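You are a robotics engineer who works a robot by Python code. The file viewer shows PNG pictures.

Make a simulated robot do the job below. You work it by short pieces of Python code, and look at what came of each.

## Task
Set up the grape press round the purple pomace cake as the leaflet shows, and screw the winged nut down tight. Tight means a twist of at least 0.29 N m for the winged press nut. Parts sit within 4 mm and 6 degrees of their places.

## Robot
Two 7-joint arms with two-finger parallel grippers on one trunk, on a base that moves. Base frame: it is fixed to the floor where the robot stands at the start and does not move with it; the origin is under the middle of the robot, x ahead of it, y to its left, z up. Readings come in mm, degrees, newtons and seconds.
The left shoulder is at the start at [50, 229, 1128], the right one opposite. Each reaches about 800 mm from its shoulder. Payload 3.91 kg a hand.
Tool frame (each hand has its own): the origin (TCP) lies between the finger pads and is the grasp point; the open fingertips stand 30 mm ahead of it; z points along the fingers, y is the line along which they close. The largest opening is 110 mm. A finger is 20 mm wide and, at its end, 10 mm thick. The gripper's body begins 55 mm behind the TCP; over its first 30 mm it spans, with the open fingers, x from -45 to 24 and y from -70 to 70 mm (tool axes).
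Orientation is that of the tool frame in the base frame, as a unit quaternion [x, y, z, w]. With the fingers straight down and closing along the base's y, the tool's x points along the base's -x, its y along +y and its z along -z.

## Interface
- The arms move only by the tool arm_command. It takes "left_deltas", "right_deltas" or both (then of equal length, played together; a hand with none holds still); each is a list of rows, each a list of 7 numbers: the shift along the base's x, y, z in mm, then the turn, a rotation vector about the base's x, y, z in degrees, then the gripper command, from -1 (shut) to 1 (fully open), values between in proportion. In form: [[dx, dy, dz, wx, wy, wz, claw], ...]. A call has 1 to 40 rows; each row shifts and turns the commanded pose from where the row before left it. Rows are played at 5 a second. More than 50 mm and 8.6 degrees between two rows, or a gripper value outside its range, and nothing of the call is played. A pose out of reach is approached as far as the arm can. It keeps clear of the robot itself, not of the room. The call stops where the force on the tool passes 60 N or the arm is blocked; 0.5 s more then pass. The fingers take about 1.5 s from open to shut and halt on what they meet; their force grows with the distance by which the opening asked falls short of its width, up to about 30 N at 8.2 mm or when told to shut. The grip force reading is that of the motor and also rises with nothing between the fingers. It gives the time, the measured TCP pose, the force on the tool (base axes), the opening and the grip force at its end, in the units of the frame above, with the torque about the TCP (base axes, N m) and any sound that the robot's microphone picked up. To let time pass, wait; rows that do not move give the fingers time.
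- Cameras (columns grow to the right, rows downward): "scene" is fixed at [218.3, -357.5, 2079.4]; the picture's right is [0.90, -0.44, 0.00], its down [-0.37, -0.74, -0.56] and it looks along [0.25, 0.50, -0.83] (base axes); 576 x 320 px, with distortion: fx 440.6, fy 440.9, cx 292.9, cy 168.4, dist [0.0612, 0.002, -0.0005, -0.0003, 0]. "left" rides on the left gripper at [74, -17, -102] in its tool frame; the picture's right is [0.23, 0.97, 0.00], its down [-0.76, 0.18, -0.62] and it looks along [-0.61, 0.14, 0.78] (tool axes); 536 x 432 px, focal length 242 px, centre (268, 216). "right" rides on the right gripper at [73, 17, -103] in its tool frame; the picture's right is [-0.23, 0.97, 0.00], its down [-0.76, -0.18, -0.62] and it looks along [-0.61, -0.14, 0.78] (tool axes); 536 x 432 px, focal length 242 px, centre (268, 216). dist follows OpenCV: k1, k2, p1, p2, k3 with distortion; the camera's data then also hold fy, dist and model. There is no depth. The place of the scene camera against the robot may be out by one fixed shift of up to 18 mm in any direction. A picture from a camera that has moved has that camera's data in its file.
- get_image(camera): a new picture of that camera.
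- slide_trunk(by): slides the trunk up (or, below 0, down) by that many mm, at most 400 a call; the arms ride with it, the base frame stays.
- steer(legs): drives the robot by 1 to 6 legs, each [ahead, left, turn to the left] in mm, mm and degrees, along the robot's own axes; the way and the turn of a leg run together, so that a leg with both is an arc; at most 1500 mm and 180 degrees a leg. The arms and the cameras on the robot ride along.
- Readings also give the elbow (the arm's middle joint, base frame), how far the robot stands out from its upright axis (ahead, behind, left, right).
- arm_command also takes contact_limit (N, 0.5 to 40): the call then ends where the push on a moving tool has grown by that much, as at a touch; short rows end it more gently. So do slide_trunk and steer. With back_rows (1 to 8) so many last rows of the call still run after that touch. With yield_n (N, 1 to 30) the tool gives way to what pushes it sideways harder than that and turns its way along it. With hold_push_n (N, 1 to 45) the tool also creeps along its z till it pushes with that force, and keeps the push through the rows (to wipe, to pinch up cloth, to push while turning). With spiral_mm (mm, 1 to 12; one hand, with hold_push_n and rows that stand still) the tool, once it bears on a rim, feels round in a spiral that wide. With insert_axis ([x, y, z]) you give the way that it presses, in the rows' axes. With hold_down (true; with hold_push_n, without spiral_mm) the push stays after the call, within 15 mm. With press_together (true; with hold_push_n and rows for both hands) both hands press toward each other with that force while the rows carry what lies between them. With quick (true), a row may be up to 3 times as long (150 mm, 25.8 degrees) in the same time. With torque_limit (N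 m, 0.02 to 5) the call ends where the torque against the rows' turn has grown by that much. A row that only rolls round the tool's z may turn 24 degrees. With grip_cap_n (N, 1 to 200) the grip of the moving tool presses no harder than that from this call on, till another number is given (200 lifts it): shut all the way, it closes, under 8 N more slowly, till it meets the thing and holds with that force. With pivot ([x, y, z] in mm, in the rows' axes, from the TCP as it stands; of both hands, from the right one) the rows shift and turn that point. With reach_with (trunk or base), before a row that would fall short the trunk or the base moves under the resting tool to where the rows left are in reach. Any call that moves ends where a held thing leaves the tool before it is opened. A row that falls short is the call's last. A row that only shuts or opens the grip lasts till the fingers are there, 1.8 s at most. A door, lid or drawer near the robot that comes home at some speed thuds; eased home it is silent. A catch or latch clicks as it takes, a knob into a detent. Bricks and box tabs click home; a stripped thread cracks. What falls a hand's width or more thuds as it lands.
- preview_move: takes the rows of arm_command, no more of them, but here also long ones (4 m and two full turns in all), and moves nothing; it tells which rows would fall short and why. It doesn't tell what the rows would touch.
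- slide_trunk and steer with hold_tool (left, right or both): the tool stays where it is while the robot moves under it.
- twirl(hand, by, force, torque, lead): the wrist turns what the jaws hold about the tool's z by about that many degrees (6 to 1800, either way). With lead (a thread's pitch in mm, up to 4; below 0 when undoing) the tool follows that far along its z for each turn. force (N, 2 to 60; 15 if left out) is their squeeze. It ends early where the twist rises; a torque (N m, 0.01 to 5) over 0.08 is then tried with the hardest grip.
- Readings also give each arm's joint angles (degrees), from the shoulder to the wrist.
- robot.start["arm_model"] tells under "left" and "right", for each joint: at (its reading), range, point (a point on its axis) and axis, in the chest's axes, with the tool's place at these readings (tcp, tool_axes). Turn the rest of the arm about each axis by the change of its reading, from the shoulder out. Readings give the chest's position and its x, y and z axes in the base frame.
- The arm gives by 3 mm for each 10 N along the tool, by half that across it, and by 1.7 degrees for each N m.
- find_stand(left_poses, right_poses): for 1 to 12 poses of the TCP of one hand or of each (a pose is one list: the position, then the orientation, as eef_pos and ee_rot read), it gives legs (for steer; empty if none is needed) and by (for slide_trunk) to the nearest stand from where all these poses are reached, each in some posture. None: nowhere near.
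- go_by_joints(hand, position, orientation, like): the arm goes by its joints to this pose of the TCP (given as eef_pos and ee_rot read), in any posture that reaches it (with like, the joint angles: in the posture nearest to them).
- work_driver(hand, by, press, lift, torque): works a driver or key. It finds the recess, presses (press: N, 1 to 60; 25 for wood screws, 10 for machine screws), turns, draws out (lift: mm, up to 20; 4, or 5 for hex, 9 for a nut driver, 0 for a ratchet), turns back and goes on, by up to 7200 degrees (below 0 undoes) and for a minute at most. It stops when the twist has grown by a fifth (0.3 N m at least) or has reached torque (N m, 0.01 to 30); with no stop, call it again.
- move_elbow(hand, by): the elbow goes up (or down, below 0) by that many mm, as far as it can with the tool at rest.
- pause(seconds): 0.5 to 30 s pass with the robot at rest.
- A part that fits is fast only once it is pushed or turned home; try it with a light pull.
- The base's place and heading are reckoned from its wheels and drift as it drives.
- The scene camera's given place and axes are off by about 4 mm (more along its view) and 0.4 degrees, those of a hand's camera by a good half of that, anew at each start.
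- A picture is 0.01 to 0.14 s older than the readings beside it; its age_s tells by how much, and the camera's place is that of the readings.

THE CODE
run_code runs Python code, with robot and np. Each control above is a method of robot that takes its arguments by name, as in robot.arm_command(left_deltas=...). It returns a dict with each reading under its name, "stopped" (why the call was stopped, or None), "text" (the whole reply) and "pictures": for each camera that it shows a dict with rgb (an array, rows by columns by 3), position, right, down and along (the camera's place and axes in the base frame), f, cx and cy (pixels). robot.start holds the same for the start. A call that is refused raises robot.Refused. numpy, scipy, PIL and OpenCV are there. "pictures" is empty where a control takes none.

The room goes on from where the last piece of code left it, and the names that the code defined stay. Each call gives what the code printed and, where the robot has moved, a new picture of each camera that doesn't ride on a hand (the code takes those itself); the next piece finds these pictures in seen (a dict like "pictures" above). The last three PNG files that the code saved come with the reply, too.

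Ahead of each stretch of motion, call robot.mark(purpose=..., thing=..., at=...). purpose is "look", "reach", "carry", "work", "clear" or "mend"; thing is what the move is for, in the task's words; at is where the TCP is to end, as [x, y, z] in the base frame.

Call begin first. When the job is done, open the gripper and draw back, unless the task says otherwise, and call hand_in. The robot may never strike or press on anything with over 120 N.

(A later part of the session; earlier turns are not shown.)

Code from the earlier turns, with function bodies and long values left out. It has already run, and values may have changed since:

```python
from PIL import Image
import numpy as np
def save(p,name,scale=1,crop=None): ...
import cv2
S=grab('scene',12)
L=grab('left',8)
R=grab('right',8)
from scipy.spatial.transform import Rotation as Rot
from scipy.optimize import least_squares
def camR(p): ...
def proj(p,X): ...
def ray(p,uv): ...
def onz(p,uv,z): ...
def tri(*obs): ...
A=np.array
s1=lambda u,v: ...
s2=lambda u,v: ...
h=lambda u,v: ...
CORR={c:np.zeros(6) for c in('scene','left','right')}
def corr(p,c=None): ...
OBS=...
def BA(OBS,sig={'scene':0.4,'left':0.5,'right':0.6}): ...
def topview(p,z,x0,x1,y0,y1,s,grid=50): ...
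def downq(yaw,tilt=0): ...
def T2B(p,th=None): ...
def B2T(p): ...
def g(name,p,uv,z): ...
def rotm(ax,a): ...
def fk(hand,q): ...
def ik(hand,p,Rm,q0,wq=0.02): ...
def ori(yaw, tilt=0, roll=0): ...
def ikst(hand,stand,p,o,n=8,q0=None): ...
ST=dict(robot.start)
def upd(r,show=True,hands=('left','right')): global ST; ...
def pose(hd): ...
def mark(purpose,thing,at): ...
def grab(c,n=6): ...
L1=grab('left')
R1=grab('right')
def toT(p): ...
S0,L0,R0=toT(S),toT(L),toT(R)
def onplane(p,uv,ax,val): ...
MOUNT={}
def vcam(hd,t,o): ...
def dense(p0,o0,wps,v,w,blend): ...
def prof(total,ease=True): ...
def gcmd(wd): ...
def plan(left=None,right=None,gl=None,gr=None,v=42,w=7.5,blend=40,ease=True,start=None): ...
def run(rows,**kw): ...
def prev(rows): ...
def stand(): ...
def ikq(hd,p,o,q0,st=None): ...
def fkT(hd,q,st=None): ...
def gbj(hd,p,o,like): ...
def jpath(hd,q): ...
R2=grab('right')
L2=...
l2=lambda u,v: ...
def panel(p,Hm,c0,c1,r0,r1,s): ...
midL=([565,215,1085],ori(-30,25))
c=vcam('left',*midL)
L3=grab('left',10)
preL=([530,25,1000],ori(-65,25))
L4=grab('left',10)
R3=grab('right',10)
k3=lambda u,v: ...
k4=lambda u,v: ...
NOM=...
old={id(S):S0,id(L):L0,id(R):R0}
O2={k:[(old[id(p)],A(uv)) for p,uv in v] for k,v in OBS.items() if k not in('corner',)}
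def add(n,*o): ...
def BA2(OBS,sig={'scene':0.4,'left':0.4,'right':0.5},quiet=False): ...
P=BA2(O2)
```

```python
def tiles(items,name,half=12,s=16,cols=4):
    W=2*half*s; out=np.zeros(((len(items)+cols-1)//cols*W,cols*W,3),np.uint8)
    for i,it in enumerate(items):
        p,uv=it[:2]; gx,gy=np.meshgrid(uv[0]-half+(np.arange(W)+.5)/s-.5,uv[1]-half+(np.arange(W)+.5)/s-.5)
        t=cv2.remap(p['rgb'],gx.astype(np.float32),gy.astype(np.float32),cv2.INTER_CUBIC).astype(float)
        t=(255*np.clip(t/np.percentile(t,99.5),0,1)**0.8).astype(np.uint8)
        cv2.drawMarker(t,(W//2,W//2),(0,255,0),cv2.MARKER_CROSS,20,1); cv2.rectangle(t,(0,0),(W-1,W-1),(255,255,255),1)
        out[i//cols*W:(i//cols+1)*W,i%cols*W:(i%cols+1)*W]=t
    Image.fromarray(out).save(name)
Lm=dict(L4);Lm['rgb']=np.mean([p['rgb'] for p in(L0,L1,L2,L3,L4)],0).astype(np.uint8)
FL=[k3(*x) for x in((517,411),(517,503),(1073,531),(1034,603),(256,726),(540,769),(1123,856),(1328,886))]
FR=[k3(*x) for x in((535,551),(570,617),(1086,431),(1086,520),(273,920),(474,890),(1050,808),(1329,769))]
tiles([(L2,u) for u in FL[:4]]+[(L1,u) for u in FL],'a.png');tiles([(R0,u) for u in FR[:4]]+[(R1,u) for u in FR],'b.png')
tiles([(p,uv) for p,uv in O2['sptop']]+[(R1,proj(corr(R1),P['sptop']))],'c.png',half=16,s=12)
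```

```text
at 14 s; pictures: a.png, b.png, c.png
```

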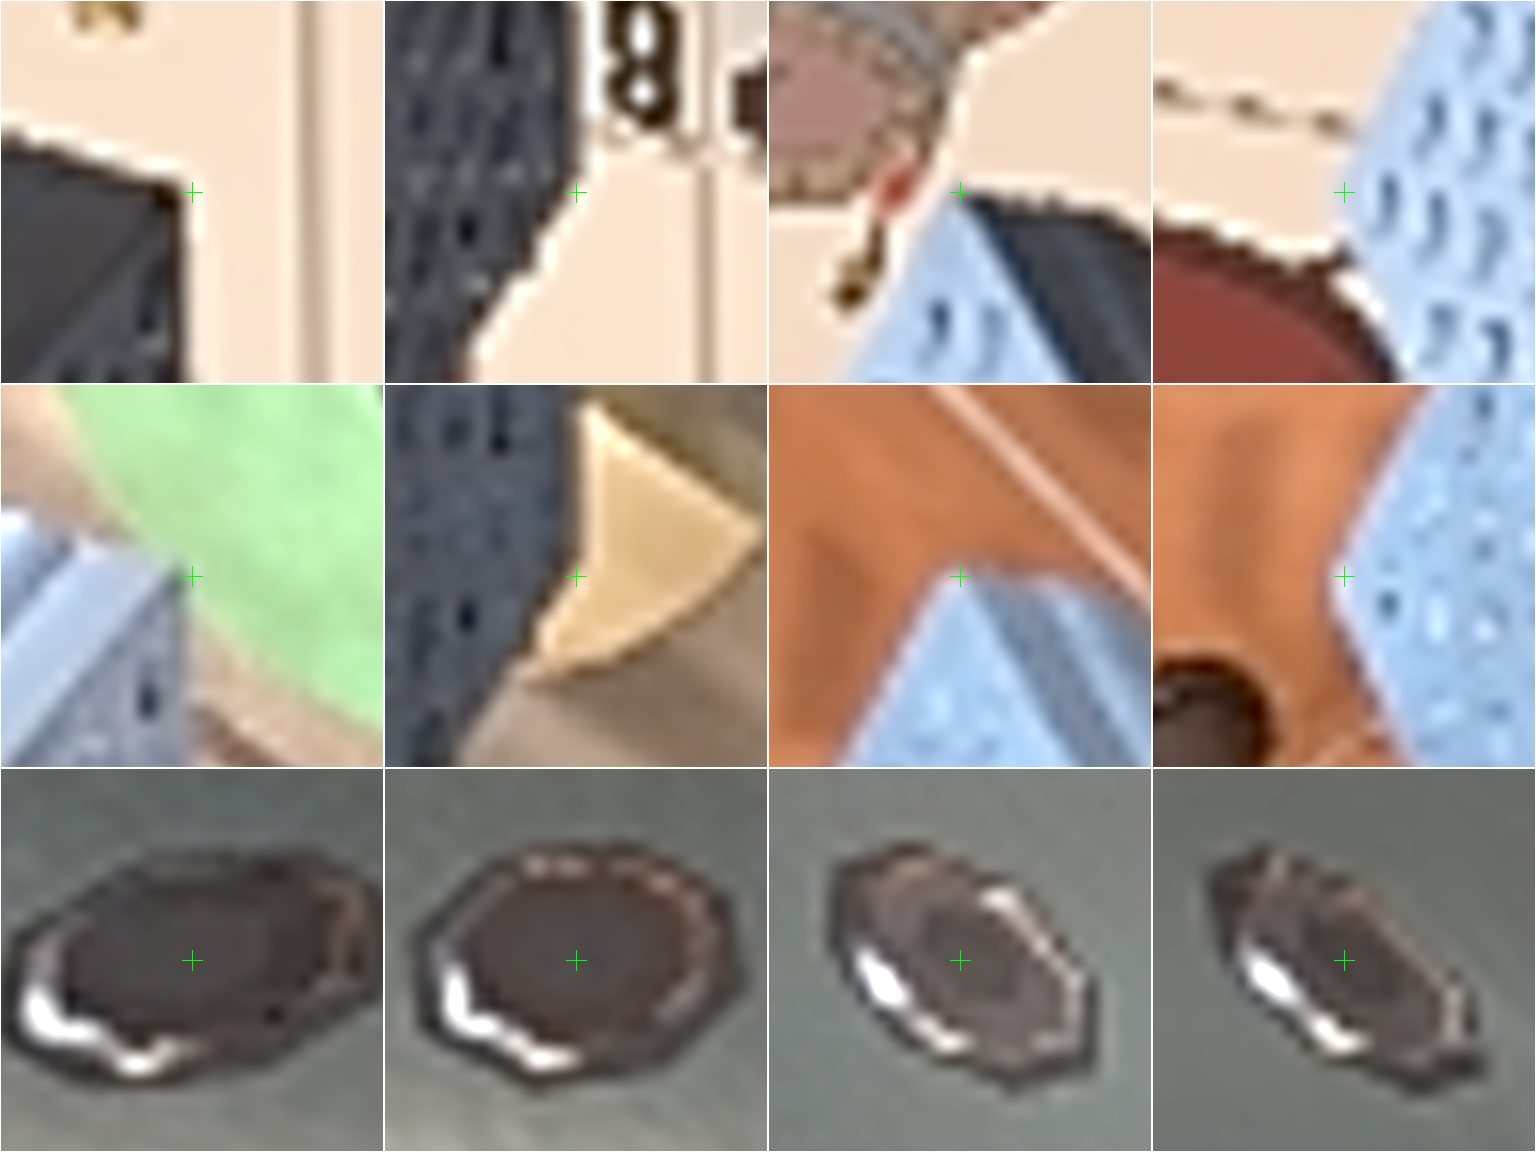

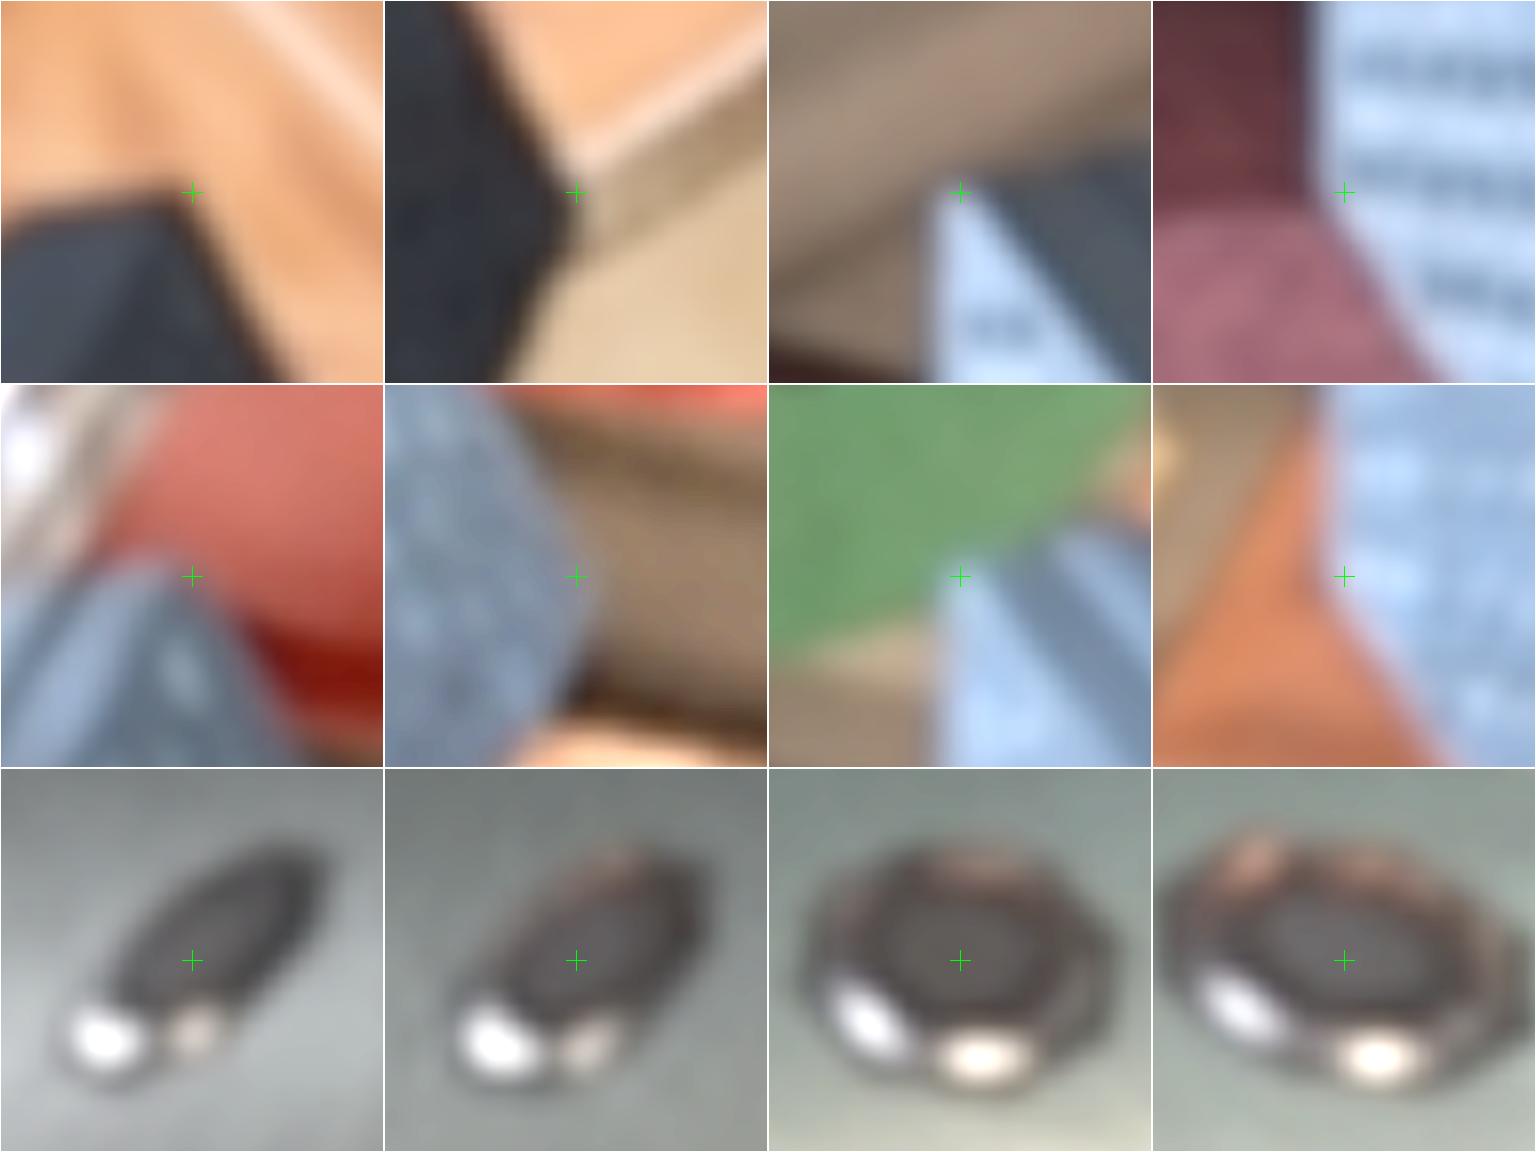

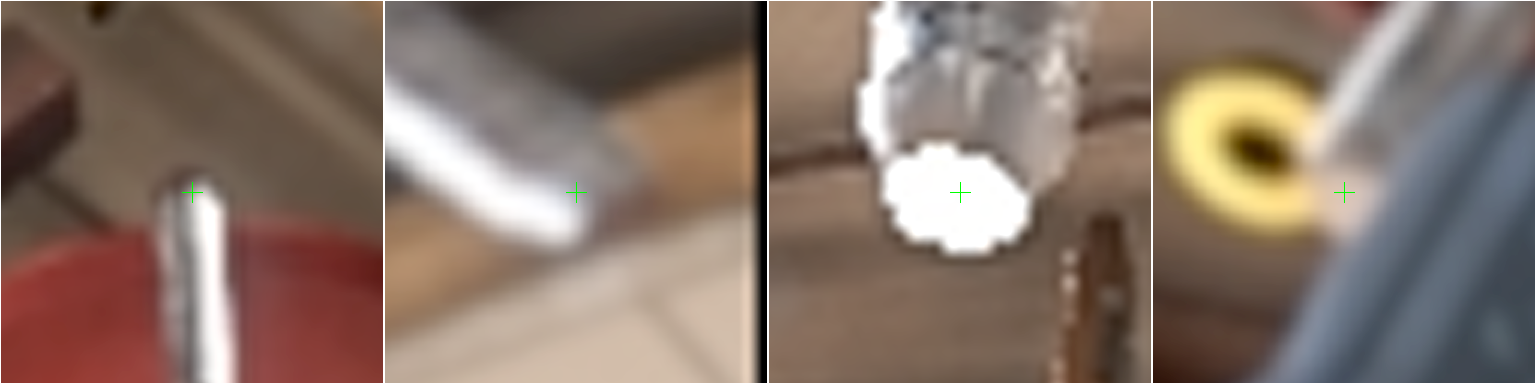

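```python
FL2=[u+A(d)/16 for u,d in zip(FL,[(-7,-7),(8,-14),(-10,-8),(-16,18),(5,-8),(0,0),(8,-5),(8,-5)])]
FR2=[u+A(d)/16 for u,d in zip(FR,[(-8,-12),(17,28),(-24,-12),(-30,5),(18,-8),(20,-5),(0,-5),(-5,-12)])]
o=O2['sptop']; O2['sptop']=[(o[0][0],o[0][1]+A([-5,-3])/12),(o[1][0],o[1][1]+A([38,20])/12),(o[2][0],o[2][1]+A([-5,7])/12),(R1,proj(corr(R1),P['sptop'])+A([0,8])/12)]
for c,sg in(('left',1),('right',-1)):
    al=A([-0.6068,0.1417*sg,0.7821]);al/=np.linalg.norm(al); rt=np.cross([0,0,1.],al);rt/=-np.linalg.norm(rt); 
    NOM[c].update(position=A([73.2,-17.1*sg,-102.7]),along=al,right=rt,down=np.cross(al,rt)); print(NOM[c])
def BA2(OBS,sig={'scene':0.4,'left':0.4,'right':0.5},quiet=False):
    names=list(OBS); X0=[tri(*[(corr(p),A(uv)) for p,uv in OBS[n]])[0] for n in names]
    cams=list(CORR); pri={'scene':A([12,12,12,.6,.6,.6]),'left':A([2,2,3,.25,.25,.25]),'right':A([2,2,3,.25,.25,.25])}
    pics={id(p):p for n in names for p,_ in OBS[n]}; keys=list(pics); n1=21+6*len(keys); n0=n1+9
    idx={k:[(j,uv) for j,n in enumerate(names) for p,uv in OBS[n] if id(p)==k] for k in keys}
    g0=A([0,10,55,30,24,-68,25,50,0.]); gs=A([1.5,.7,.4,.7,10,20,20,20,.3])
    def cam(x,i):
        p=pics[keys[i]]; ci=cams.index(p['cam']); q=corr(p,x[6*ci:6*ci+6]+x[21+6*i:27+6*i])
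        if p.get('old'):
            Rz=Rot.from_euler('z',x[20],degrees=True); q['position']=Rz.apply(q['position'])+[x[18],x[19],0]
            for k in('right','down','along'): q[k]=Rz.apply(q[k])
        return q
    def tool(x):
        xc,hw,y,z,sx,sz,s1_,s2_,y0=x[n1:n0]
        G=A([[xc+hw,-y,z],[xc-hw,-y,z],[xc+hw,y,z],[xc-hw,y,z],[sx,y0-s2_,sz],[sx,y0-s1_,sz],[sx,y0+s1_,sz],[sx,y0+s2_,sz]])
        return np.r_[(proj(corr(NOM['left'],x[6:12]),G)-FL2).ravel(),(proj(corr(NOM['right'],x[12:18]),G)-FR2).ravel()]
    def f(x):
        r=[x[6*i:6*i+6]/pri[c] for i,c in enumerate(cams)]+[x[18:21]/[6,6,1],(x[n1:n0]-g0)/gs,tool(x)/0.5]; X=x[n0:].reshape(-1,3)
        for i,k in enumerate(keys):
            r.append(x[21+6*i:27+6*i]/[.4,.4,.4,.06,.06,.06])
            r.append(((proj(cam(x,i),X[[j for j,_ in idx[k]]])-A([uv for _,uv in idx[k]]))/sig[pics[k]['cam']]).ravel())
        return np.concatenate(r)
    s=least_squares(f,np.concatenate([CORR[c] for c in cams]+[np.zeros(3+6*len(keys)),g0]+X0),loss='soft_l1',f_scale=2,max_nfev=80)
    for i,c in enumerate(cams): CORR[c]=s.x[6*i:6*i+6]; print(c,CORR[c])
    print('drift',s.x[18:21],'tool',s.x[n1:n0],tool(s.x).round(1)); P={}; cov=np.linalg.pinv(s.jac.T@s.jac); sd=np.sqrt(np.diag(cov))
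    for j,n in enumerate(names):
        P[n]=s.x[n0+3*j:n0+3+3*j]
        if not quiet: print(n,P[n],sd[n0+3*j:n0+3+3*j].round(1),[round(float(np.linalg.norm(proj(cam(s.x,keys.index(id(p))),P[n])-uv)),1) for p,uv in OBS[n]])
    return P
P=BA2(O2)
```

```text
{'position': array([  73.2,  -17.1, -102.7]), 'right': array([ 0.23,  0.97, -0.  ]), 'down': array([-0.76,  0.18, -0.62]), 'along': array([-0.61,  0.14,  0.78]), 'f': 241.5, 'cx': 268.0, 'cy': 216.0, 'cam': 'left'}
{'position': array([  73.2,   17.1, -102.7]), 'right': array([-0.23,  0.97, -0.  ]), 'down': array([-0.76, -0.18, -0.62]), 'along': array([-0.61, -0.14,  0.78]), 'f': 241.5, 'cx': 268.0, 'cy': 216.0, 'cam': 'right'}
scene [  9.61  -2.22 -10.07   0.44  -0.37   0.05]
left [1.53 2.59 2.25 0.13 0.09 0.02]
right [-0.23 -0.59  1.14 -0.08 -0.06  0.02]
drift [ 4.57 -0.84  0.23] tool [  0.44   9.78  55.54  29.66  22.82 -63.28  25.63  46.7    0.13] [ 0.5 -0.4  0.   0.5 -0.1 -0.1  0.1 -0.6 -0.1  0.1  0.3 -0.5 -0.   0.2 -0.3  0.5 -0.  -0.3 -0.1 -0.2  0.1  0.7  0.3  0.3 -0.  -0.2 -0.2  0.   0.  -0.1  0.
  0. ]
cakehole [584.54 -62.45 867.3 ] [0.6 0.6 0.8] [0.4, 0.4, 0.6, 0.1, 0.1, 0.4, 0.2]
nut [ 461.64 -124.43  786.43] [0.6 0.7 1.1] [0.2, 0.2, 0.5, 0.1, 0.5, 0.7]
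washer [783.48  68.12 770.96] [1.1 0.7 1.2] [0.3, 0.1, 0.2, 0.4, 0.3]
pegA [541.9   99.43 802.45] [1.  0.7 1.9] [0.2, 0.1, 0.3, 0.1]
pegB [609.71  80.71 805.04] [0.9 0.6 1.7] [0.3, 0.2, 0.4, 0.3, 0.2]
pegC [677.78  99.59 804.21] [1.2 0.6 1.6] [0.5, 0.3, 0.3, 0.6, 0.4]
pegE [609.66 254.69 805.47] [1.1 0.6 1.9] [0.3, 0.6, 0.1, 0.2, 0.2]
pegD [677.59 235.62 804.52] [1.6 0.7 2.2] [0.3, 0.1, 0.3, 0.1]
pegF [541.31 235.87 803.98] [1.2 0.8 2.2] [0.6, 0.2, 0.4, 0.4]
pin1 [ 559.81 -194.12  840.8 ] [0.7 0.8 1. ] [0.3, 0.2, 0.2, 0.4, 0.4]
pin2 [ 621.94 -192.59  841.14] [0.7 0.8 1.1] [0.2, 0.3, 0.1, 0.4, 0.1]
sptop [ 610.53  167.12 1002.64] [1.  0.6 1. ] [0.5, 0.4, 0.3, 0.2]
above [796.37 196.76 926.96] [1.8 0.8 1.4] [0.2, 0.3, 0.1]
blueEyeL [782.59  -0.48 877.37] [0.9 0.7 0.9] [0.4, 0.2, 0.4, 0.4, 0.2]
darkEyeL [856.19  71.75 861.67] [3.1 1.  2. ] [0.1, 0.0]
darkEyeR [ 852.65 -136.97  857.43] [1.3 0.8 1.5] [0.1, 0.1, 0.2]
green [490.63 502.97 770.26] [1.2 1.1 2.3] [0.8, 0.2, 0.4, 0.3]
knob2 [814.34 421.41 802.72] [3.7 1.3 3.1] [0.0, 0.0]
tcornerR [ 421.57 -230.87  756.42] [0.8 1.1 1.3] [0.1, 0.2, 0.1]
tcornerL [422.59 568.23 752.96] [1.2 1.5 2.6] [0.5, 1.1, 0.3]
at 14 s; pictures: none, as the robot has not moved
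```

```python
from scipy.ndimage import gaussian_filter1d
def circ(c,r,a0=0,a1=360,n=90):
    a=np.radians(np.linspace(a0,a1,n)); return A(c,float)+r*np.stack([np.cos(a),np.sin(a),0*a],-1)
def samp(p,uv):
    uv=np.asarray(uv,np.float32)-.5; return cv2.remap(p['rgb'].astype(np.float32),uv[...,0],uv[...,1],cv2.INTER_LINEAR)
def edges(p,X,w=4,thr=3,cam=None):
    uv=proj(cam or corr(p),X); t=np.gradient(uv,axis=0); t/=np.linalg.norm(t,axis=1)[:,None]; nrm=np.c_[t[:,1],-t[:,0]]
    s=np.arange(-w,w+.01,.1); I=np.mean([samp(p,uv[:,None]+nrm[:,None]*s[None,:,None]+k*t[:,None]) for k in(-.7,0,.7)],0)
    g=np.linalg.norm(gaussian_filter1d(I,5,axis=1,order=1,mode='nearest'),axis=-1)*10; j=g.argmax(1); gm=g.max(1)
    e=uv+nrm*s[j][:,None]; H,W=p['rgb'].shape[:2]
    ok=(gm>thr)&(j>2)&(j<len(s)-3)&(uv[:,0]>w+1)&(uv[:,1]>w+1)&(uv[:,0]<W-w-1)&(uv[:,1]<H-w-1); return e[ok]
def fitcirc(views,c,r,w=4,fixz=False,fixr=False,it=2,quiet=False):
    x=np.r_[c,r].astype(float); x0=x.copy()
    for k in range(it):
        E=[]
        for p,a0,a1 in views:
            q=corr(p); e=edges(p,circ(x[:3],x[3],a0,a1,max(8,int((a1-a0)/5))),w if k==0 else min(w,2))
            if len(e): E.append((q,A([ray(q,u) for u in e])))
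        def f(x):
            r=[np.linalg.norm((q['position']+d*((x[2]-q['position'][2])/d[:,2])[:,None]-x[:3]),axis=1)-x[3] for q,d in E]
            return np.concatenate(r+[[(x[2]-x0[2])*(1000 if fixz else .001),(x[3]-x0[3])*(1000 if fixr else .001)]])
        s=least_squares(f,x,loss='soft_l1',f_scale=.3); x=s.x
    if not quiet: print('circle',x,'n',len(s.fun)-2,'med',np.median(abs(s.fun)).round(2))
    return x
def overlay(p,curves,name,scale=3,crop=(0,0,536,300),gam=1):
    im=A(Image.fromarray(p['rgb']).crop(crop).resize((int((crop[2]-crop[0])*scale),int((crop[3]-crop[1])*scale)),Image.LANCZOS)); q=corr(p)
    if gam!=1: im=(255*(im/255.)**gam).astype(np.uint8)
    for X in curves:
        X=np.atleast_2d(A(X,float)); X=X[(X-q['position'])@q['along']>5]
        for u in (proj(q,X)-crop[:2])*scale:
            if abs(u).max()<1e4: cv2.circle(im,(int(u[0]),int(u[1])),1 if len(X)>1 else 3,(0,255,0),-1)
    Image.fromarray(im).save(name)
def seg(a,b,n=25): return np.linspace(A(a,float),A(b,float),n)
ck=fitcirc([(L4,0,360),(L3,0,360),(R3,0,360),(R1,0,360)],P['cakehole'],77)
for p in(L4,L3,R3): fitcirc([(p,0,360)],ck[:3],ck[3],fixz=True)
for z in (755,757,759): fitcirc([(L4,60,160)],[ck[0],ck[1],z],ck[3],fixz=True,fixr=True)
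SP=A([610.1,167.4])
overlay(L4,[circ(ck[:3],ck[3]),circ([*ck[:2],757],ck[3]),circ(ck[:3],12.5,n=20),circ(ck[:3]-[0,0,3],9.5,n=20),circ(P['nut'],18,n=24),circ(P['washer'],18,n=24)],'a.png')
overlay(L3,[circ([*SP,800],8,n=16),circ([*SP,1002.6],5,n=16),circ([*SP,994],8,n=16),circ([*SP,818],124),circ([*SP,800],120)],'b.png',6,(150,0,390,170))
```

```text
circle [584.92 -62.61 867.21  74.69] n 252 med 0.79
circle [586.   -62.15 867.21  73.88] n 72 med 0.16
circle [586.55 -63.56 867.21  74.11] n 72 med 0.15
circle [584.04 -64.44 867.21  74.91] n 60 med 0.71
circle [587.17 -62.77 755.    74.69] n 20 med 0.25
circle [586.61 -62.08 757.    74.69] n 20 med 0.28
circle [586.05 -61.4  759.    74.69] n 20 med 0.28
at 14 s; pictures: a.png, b.png
```

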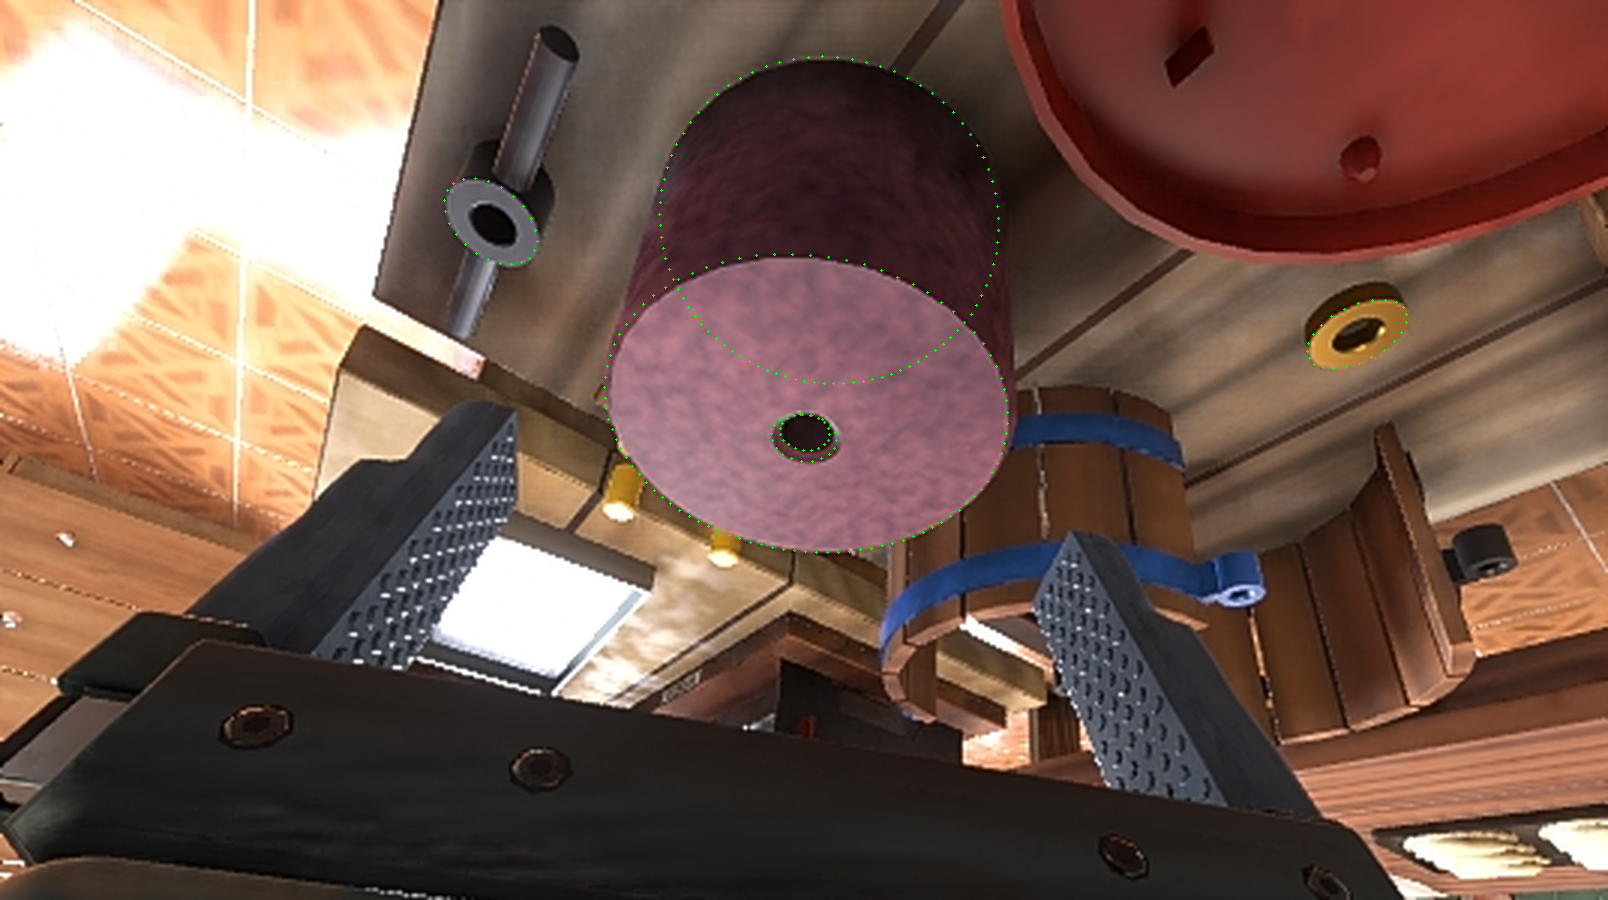

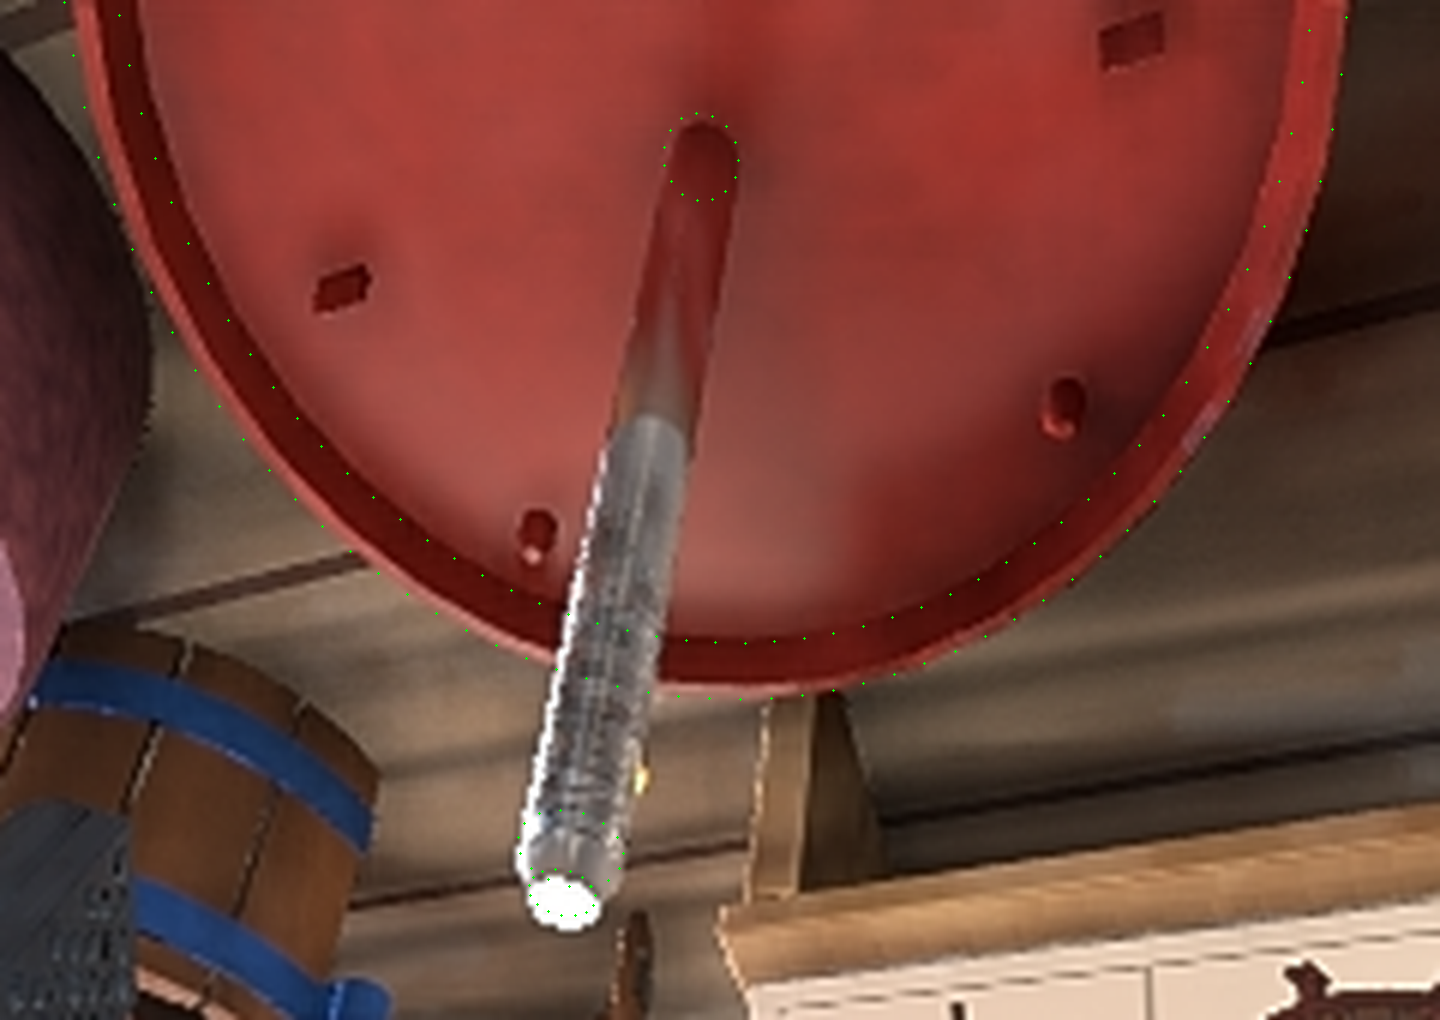

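```python
CK=A([585.3,-62.8]); az=-75; e=A([np.cos(np.radians(az)),np.sin(np.radians(az))])
tl=20; rad=48.9+30*np.sin(np.radians(tl))+10*np.cos(np.radians(tl)); print(rad)
oL,oR=ori(az,tl),ori(az+180,tl,180)
def cp(c,r,z): return ([*(c-e*r),z],oL),([*(c+e*r),z],oR)
a1,b1=cp(CK,rad+14,915); a2,b2=cp(CK,rad+5,859)
rows=plan(left=[a1,a2],right=[b1,b2],v=25,blend=30); prev(rows)
a3,b3=cp(CK,rad,1125); a4,b4=cp(SP,rad,1125); a5,b5=cp(SP,rad,903)
r=prev(plan(left=[a1,a2,a3,a4,a5],right=[b1,b2,b3,b4,b5],blend=0))
print(ikq('left',*a2,ST['left_joint angles']),ikq('right',*b2,ST['right_joint angles']))
```

```text
68.55753050762914
9 rows; left hand would fall short: row 5, 6, 7, 9 (row 5: joint 2 at its end (1 is at the shoulder); short by 5.0 mm and 1.0 degrees; no clear posture reaches the last pose from here; it does with the base -71.0 mm ahead and -71.0 to the left; it does with the tool turned by [-3.0, -14.0, 4.0] degrees about the base axes; with reach_with the robot looks for a place from which the rows are in reach)
23 rows; left hand would fall short: row 3, 4, 5, 6, 10, 11 (row 3: joint 2 at its end (1 is at the shoulder); short by 5.0 mm and 1.0 degrees; another posture of the arm reaches the last pose; with reach_with the robot looks for a place from which the rows are in reach)
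(array([ 67., -20., -90.,  81.,  69., -70.,  -3.]), np.float64(21.9), array([ 426.,  377., 1017.])) (array([  98.,  120., -113.,  124.,  -83.,   73.,  -74.]), np.float64(0.0), array([ 371., -351., 1100.]))
at 14 s; pictures: scene
```

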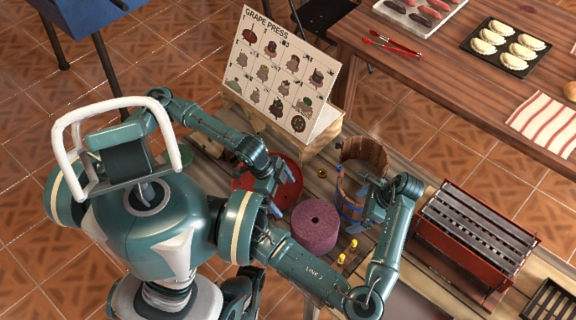

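```python
DR=A([4.57,-0.84,0.23])
def undrift(p):
    q=dict(p); Rz=Rot.from_euler('z',DR[2],degrees=True); q['position']=Rz.apply(p['position'])+[DR[0],DR[1],0]
    for k in('right','down','along'): q[k]=Rz.apply(p[k])
    q['old']=0; return q
L0d,R0d=undrift(L0),undrift(R0)
print('blue eye R',onz(corr(S0),s1(979,668),877.4))
print('blue end top inner',tri((corr(R3),k3(1478,178)),(corr(L4),k3(1202,630)),(corr(L3),k3(597,535))))
for uv in ((1478,178),(1482,152),(1342,188),(1343,163),(1221,252),(1205,230),(1139,354),(1113,345),(1068,385),(1050,480),(1075,600),(1090,597),(1116,591)): print(uv,onz(corr(R3),k3(*uv),883))
def cp(c,dr,z,az=-70,tL=33,tR=20,al=48.9):
    e=A([np.cos(np.radians(az)),np.sin(np.radians(az))]); f=lambda t:al+dr+30*np.sin(np.radians(t))+10*np.cos(np.radians(t))
    return ([*(c-e*f(tL)),z],ori(az,tL)),([*(c+e*f(tR)),z],ori(az+180,tR,180))
for az_,tL in((-70,33),(-72,36),(-74,38)):
    a1,b1=cp(CK,12,915,az_,tL); a2,b2=cp(CK,4,858,az_,tL); a3,b3=cp(CK,-3,858,az_,tL);a3u,b3u=cp(CK,-3,1120,az_,tL); a4,b4=cp(SP,-3,1120,az_,tL); a5,b5=cp(SP,-3,903,az_,tL)
    r=prev(plan(left=[a1,a2,a3,a3u,a4,a5],right=[b1,b2,b3,b3u,b4,b5],blend=0))
    print(ikq('left',*a3,ST['left_joint angles']),ikq('left',*a3u,ST['left_joint angles']))
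```

```text
blue eye R [ 787.   -207.59  877.4 ]
blue end top inner (array([782.85, -19.79, 886.91]), [array([ 3.5, -1.9]), array([-1.4, -0.2]), array([ 0.1, -0.6])])
(1478, 178) [782.84 -19.53 883.  ]
(1482, 152) [781.35 -12.81 883.  ]
(1342, 188) [747.51 -29.04 883.  ]
(1343, 163) [745.46 -22.54 883.  ]
(1221, 252) [719.82 -52.61 883.  ]
(1205, 230) [713.3  -47.57 883.  ]
(1139, 354) [705.39 -85.95 883.  ]
(1113, 345) [696.91 -85.02 883.  ]
(1068, 385) [687.01 -99.54 883.  ]
(1050, 480) [ 690.07 -129.24  883.  ]
(1075, 600) [ 709.1  -164.86  883.  ]
(1090, 597) [ 713.47 -162.72  883.  ]
(1116, 591) [ 720.9  -158.78  883.  ]
23 rows; every row is in reach
(array([  79.,  -20., -102.,   84.,   75.,  -48.,    9.]), np.float64(0.0), array([ 440.,  385., 1068.])) (array([108., -20., -76.,  80., 103., -67.,   5.]), np.float64(0.0), array([ 432.,  380., 1220.]))
23 rows; every row is in reach
(array([  77.,  -18., -101.,   84.,   75.,  -46.,    5.]), np.float64(0.0), array([ 437.,  394., 1060.])) (array([101., -20., -71.,  82.,  96., -70.,   4.]), np.float64(0.0), array([ 440.,  385., 1187.]))
23 rows; every row is in reach
(array([  76.,  -17., -101.,   84.,   77.,  -44.,    1.]), np.float64(0.0), array([ 435.,  400., 1053.])) (array([ 99., -19., -71.,  82.,  96., -69.,   1.]), np.float64(0.0), array([ 441.,  390., 1178.]))
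at 14 s; pictures: scene
```

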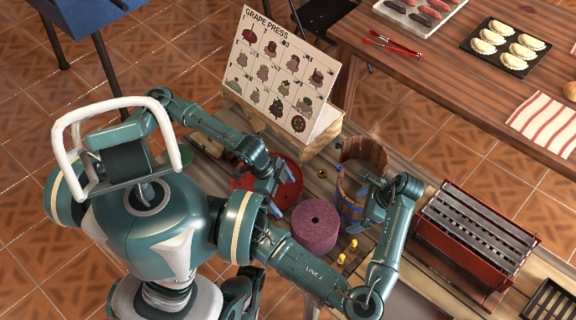

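```python
CP=lambda c,dr,z:cp(c,dr,z,-73,37)
a1,b1=CP(CK,12,920); a2,b2=CP(CK,3.5,858)
mark('reach','purple pomace cake',b2[0])
run(plan(left=[a1,a2],right=[b1,b2],v=22,blend=30)); print(a2[0],b2[0])
L5=grab('left');R5=grab('right')
def toolpts(hd,X): t,o=pose(hd); return t+o.apply(X)
for hd,x in(('left',-9.4),('right',10.2)):
    c=toolpts(hd,[[x,-55.5,29.7],[x,55.5,29.7]]); print(hd,c,np.linalg.norm(c[:,:2]-CK,axis=1)-74)
overlay(L5,[circ([*CK,867],74),circ([*CK,757],74)],'l.png',2);overlay(R5,[circ([*CK,867],74),circ([*CK,867],12.5)],'r.png',2)
```

```text
stopped: stopped in row 10 (left hand): the force on the tool passed its limit at 85 N (the readings are from after the stop); the commanded pose is now the measured one | t 16.6
  left p [566.2   15.57 891.7 ] z [ 0.286 -0.574 -0.768] xaz 103.1 F [ 1.3 -1.   1.9] T [-0.   -0.15 -0.07] w 110.0 gf 0.0 
     q [80.0, -14.4, -99.4, 92.5, 65.6, -45.8, 12.3] elb [ 436.  414. 1071.]
  right p [ 611.63 -136.78  870.2 ] z [-0.066  0.337 -0.939] xaz 106.8 F [-0.2 -0.9 -0.4] T [-0.01 -0.01 -0.01] w 110.0 gf 0.1 
     q [96.5, 120.1, -110.1, 124.2, -81.7, 72.8, -76.5] elb [ 370. -352. 1103.]
  >> ["left joints allow a turn about the tool's z of: [200.0, -190.0]", "right joints allow a turn about the tool's z of: [250.0, -90.0]", 'stops so far: 1, the hardest at 85 N', 'stopped in row 10 (left hand): the force on the tool passed its limit at 85 N (the readings are from after the stop); the commanded pose is now the measured one']
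[np.float64(562.3661278898807), np.float64(12.213315643364211), 858] [np.float64(606.367583032626), np.float64(-131.70895912739726), 858]
left [[524.06 -26.07 868.43]
 [628.63   8.92 881.22]] [-2.59  9.79]
right [[ 553.61 -133.    844.01]
 [ 660.18 -102.17  847.59]] [ 3.02 10.6 ]
at 17 s; hardest force stop 85 N; pictures: scene, l.png, r.png
```

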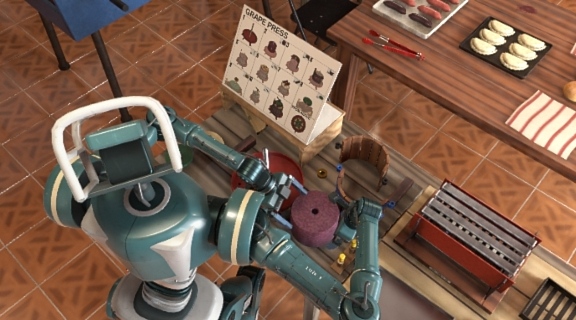

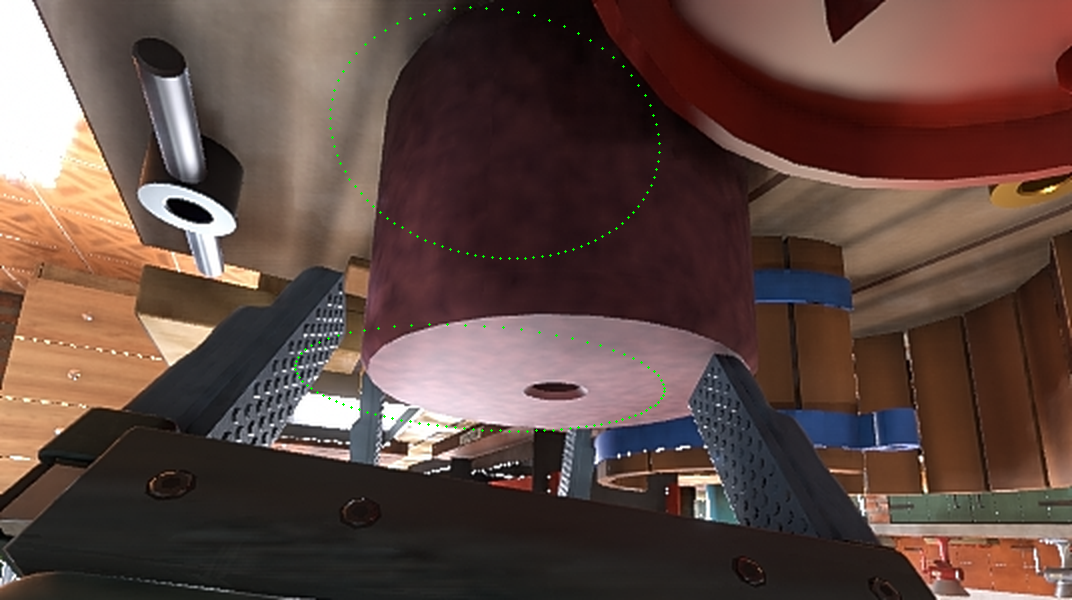

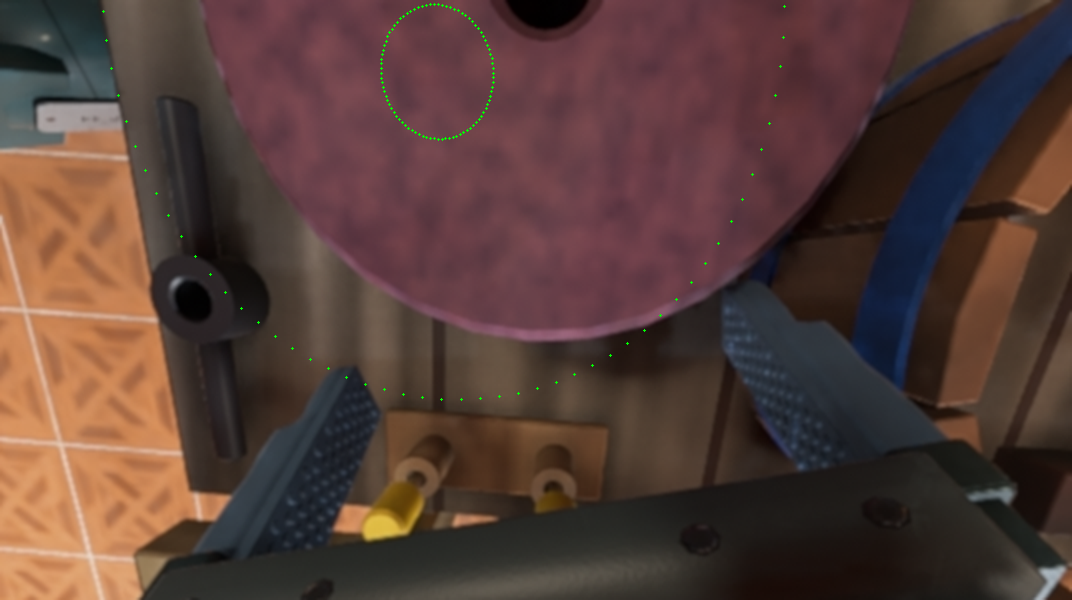

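```python
print(ST['text']);print(stand())
S5=grab('scene',10)
cur=[circ([*CK,867],74),circ(P['nut'],18,n=24),P['pin1'],P['pin2'],P['blueEyeL'],P['washer'],P['tcornerR'],circ([*SP,818],122),circ([784.8,-104,887],90,90,270),P['sptop']]
overlay(L5,cur,'l.png',2.5);overlay(R5,cur,'r.png',2.5);overlay(S5,cur,'s.png',7,(220,130,420,300))
for hd in plan.tr: print(hd,plan.tr[hd][0].round(1))
```

```text
clock: 16.6
left_eef_pos: [521.1, 222.0, 891.7]
left_ee_rot: [0.415, 0.844, -0.093, 0.328]
left_contact_force: [1.6, -0.4, 1.9]
left_wrist_torque: [0.05, -0.14, -0.07]
left_grip_width: 110.0
left_grip_force: 0.0
left_joint angles: [80.0, -14.4, -99.4, 92.5, 65.6, -45.8, 12.3]
left_elbow: [253.7, 544.4, 1070.7]
right_eef_pos: [619.2, 96.9, 870.2]
right_ee_rot: [0.432, 0.885, 0.091, -0.149]
right_contact_force: [0.1, -0.9, -0.4]
right_wrist_torque: [-0.01, -0.01, -0.01]
right_grip_width: 110.0
right_grip_force: 0.1
right_joint angles: [96.5, 120.1, -110.1, 124.2, -81.7, 72.8, -76.5]
right_elbow: [473.0, -191.6, 1103.3]
left joints allow a turn about the tool's z of: [200.0, -190.0]
right joints allow a turn about the tool's z of: [250.0, -90.0]
trunk travel left (down, up): [-349.0, 154.0]
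robot x, y, heading: [139.0, 203.4, 50.2]
stands out: [401.0, 295.0, 295.0, 567.0]
chest position: [138.4, 200.2, 1126.7]
chest axes: [[0.6391, 0.7691, 0.0], [-0.7691, 0.6391, -0.0005], [-0.0004, 0.0003, 1.0]]
stops so far: 1, the hardest at 85 N
stopped in row 10 (left hand): the force on the tool passed its limit at 85 N (the readings are from after the stop); the commanded pose is now the measured one
[np.float64(202.14333699891648), np.float64(135.54582733135854), 28.700000000000003, np.float64(1126.6999999999998)]
left [[532.8  26.  998.6]
 [535.1  25.5 991.9]
 [539.7  24.6 978.5]
 [545.5  23.4 961.8]
 [551.2  22.1 945. ]
 [556.   20.7 928. ]
 [559.2  18.9 910.7]
 [560.9  16.8 893.2]
 [561.7  14.5 875.6]
 [562.1  13.  863.9]
 [562.4  12.2 858. ]]
right [[ 633.7 -174.8 1008.5]
 [ 631.7 -172.  1001.5]
 [ 627.8 -166.5  987.4]
 [ 622.8 -159.5  969.8]
 [ 617.9 -152.6  952.2]
 [ 613.3 -145.9  934.4]
 [ 609.9 -140.7  915.8]
 [ 608.  -136.9  896.7]
 [ 607.1 -134.2  877.4]
 [ 606.6 -132.6  864.5]
 [ 606.4 -131.7  858. ]]
at 17 s; pictures: l.png, r.png, s.png
```

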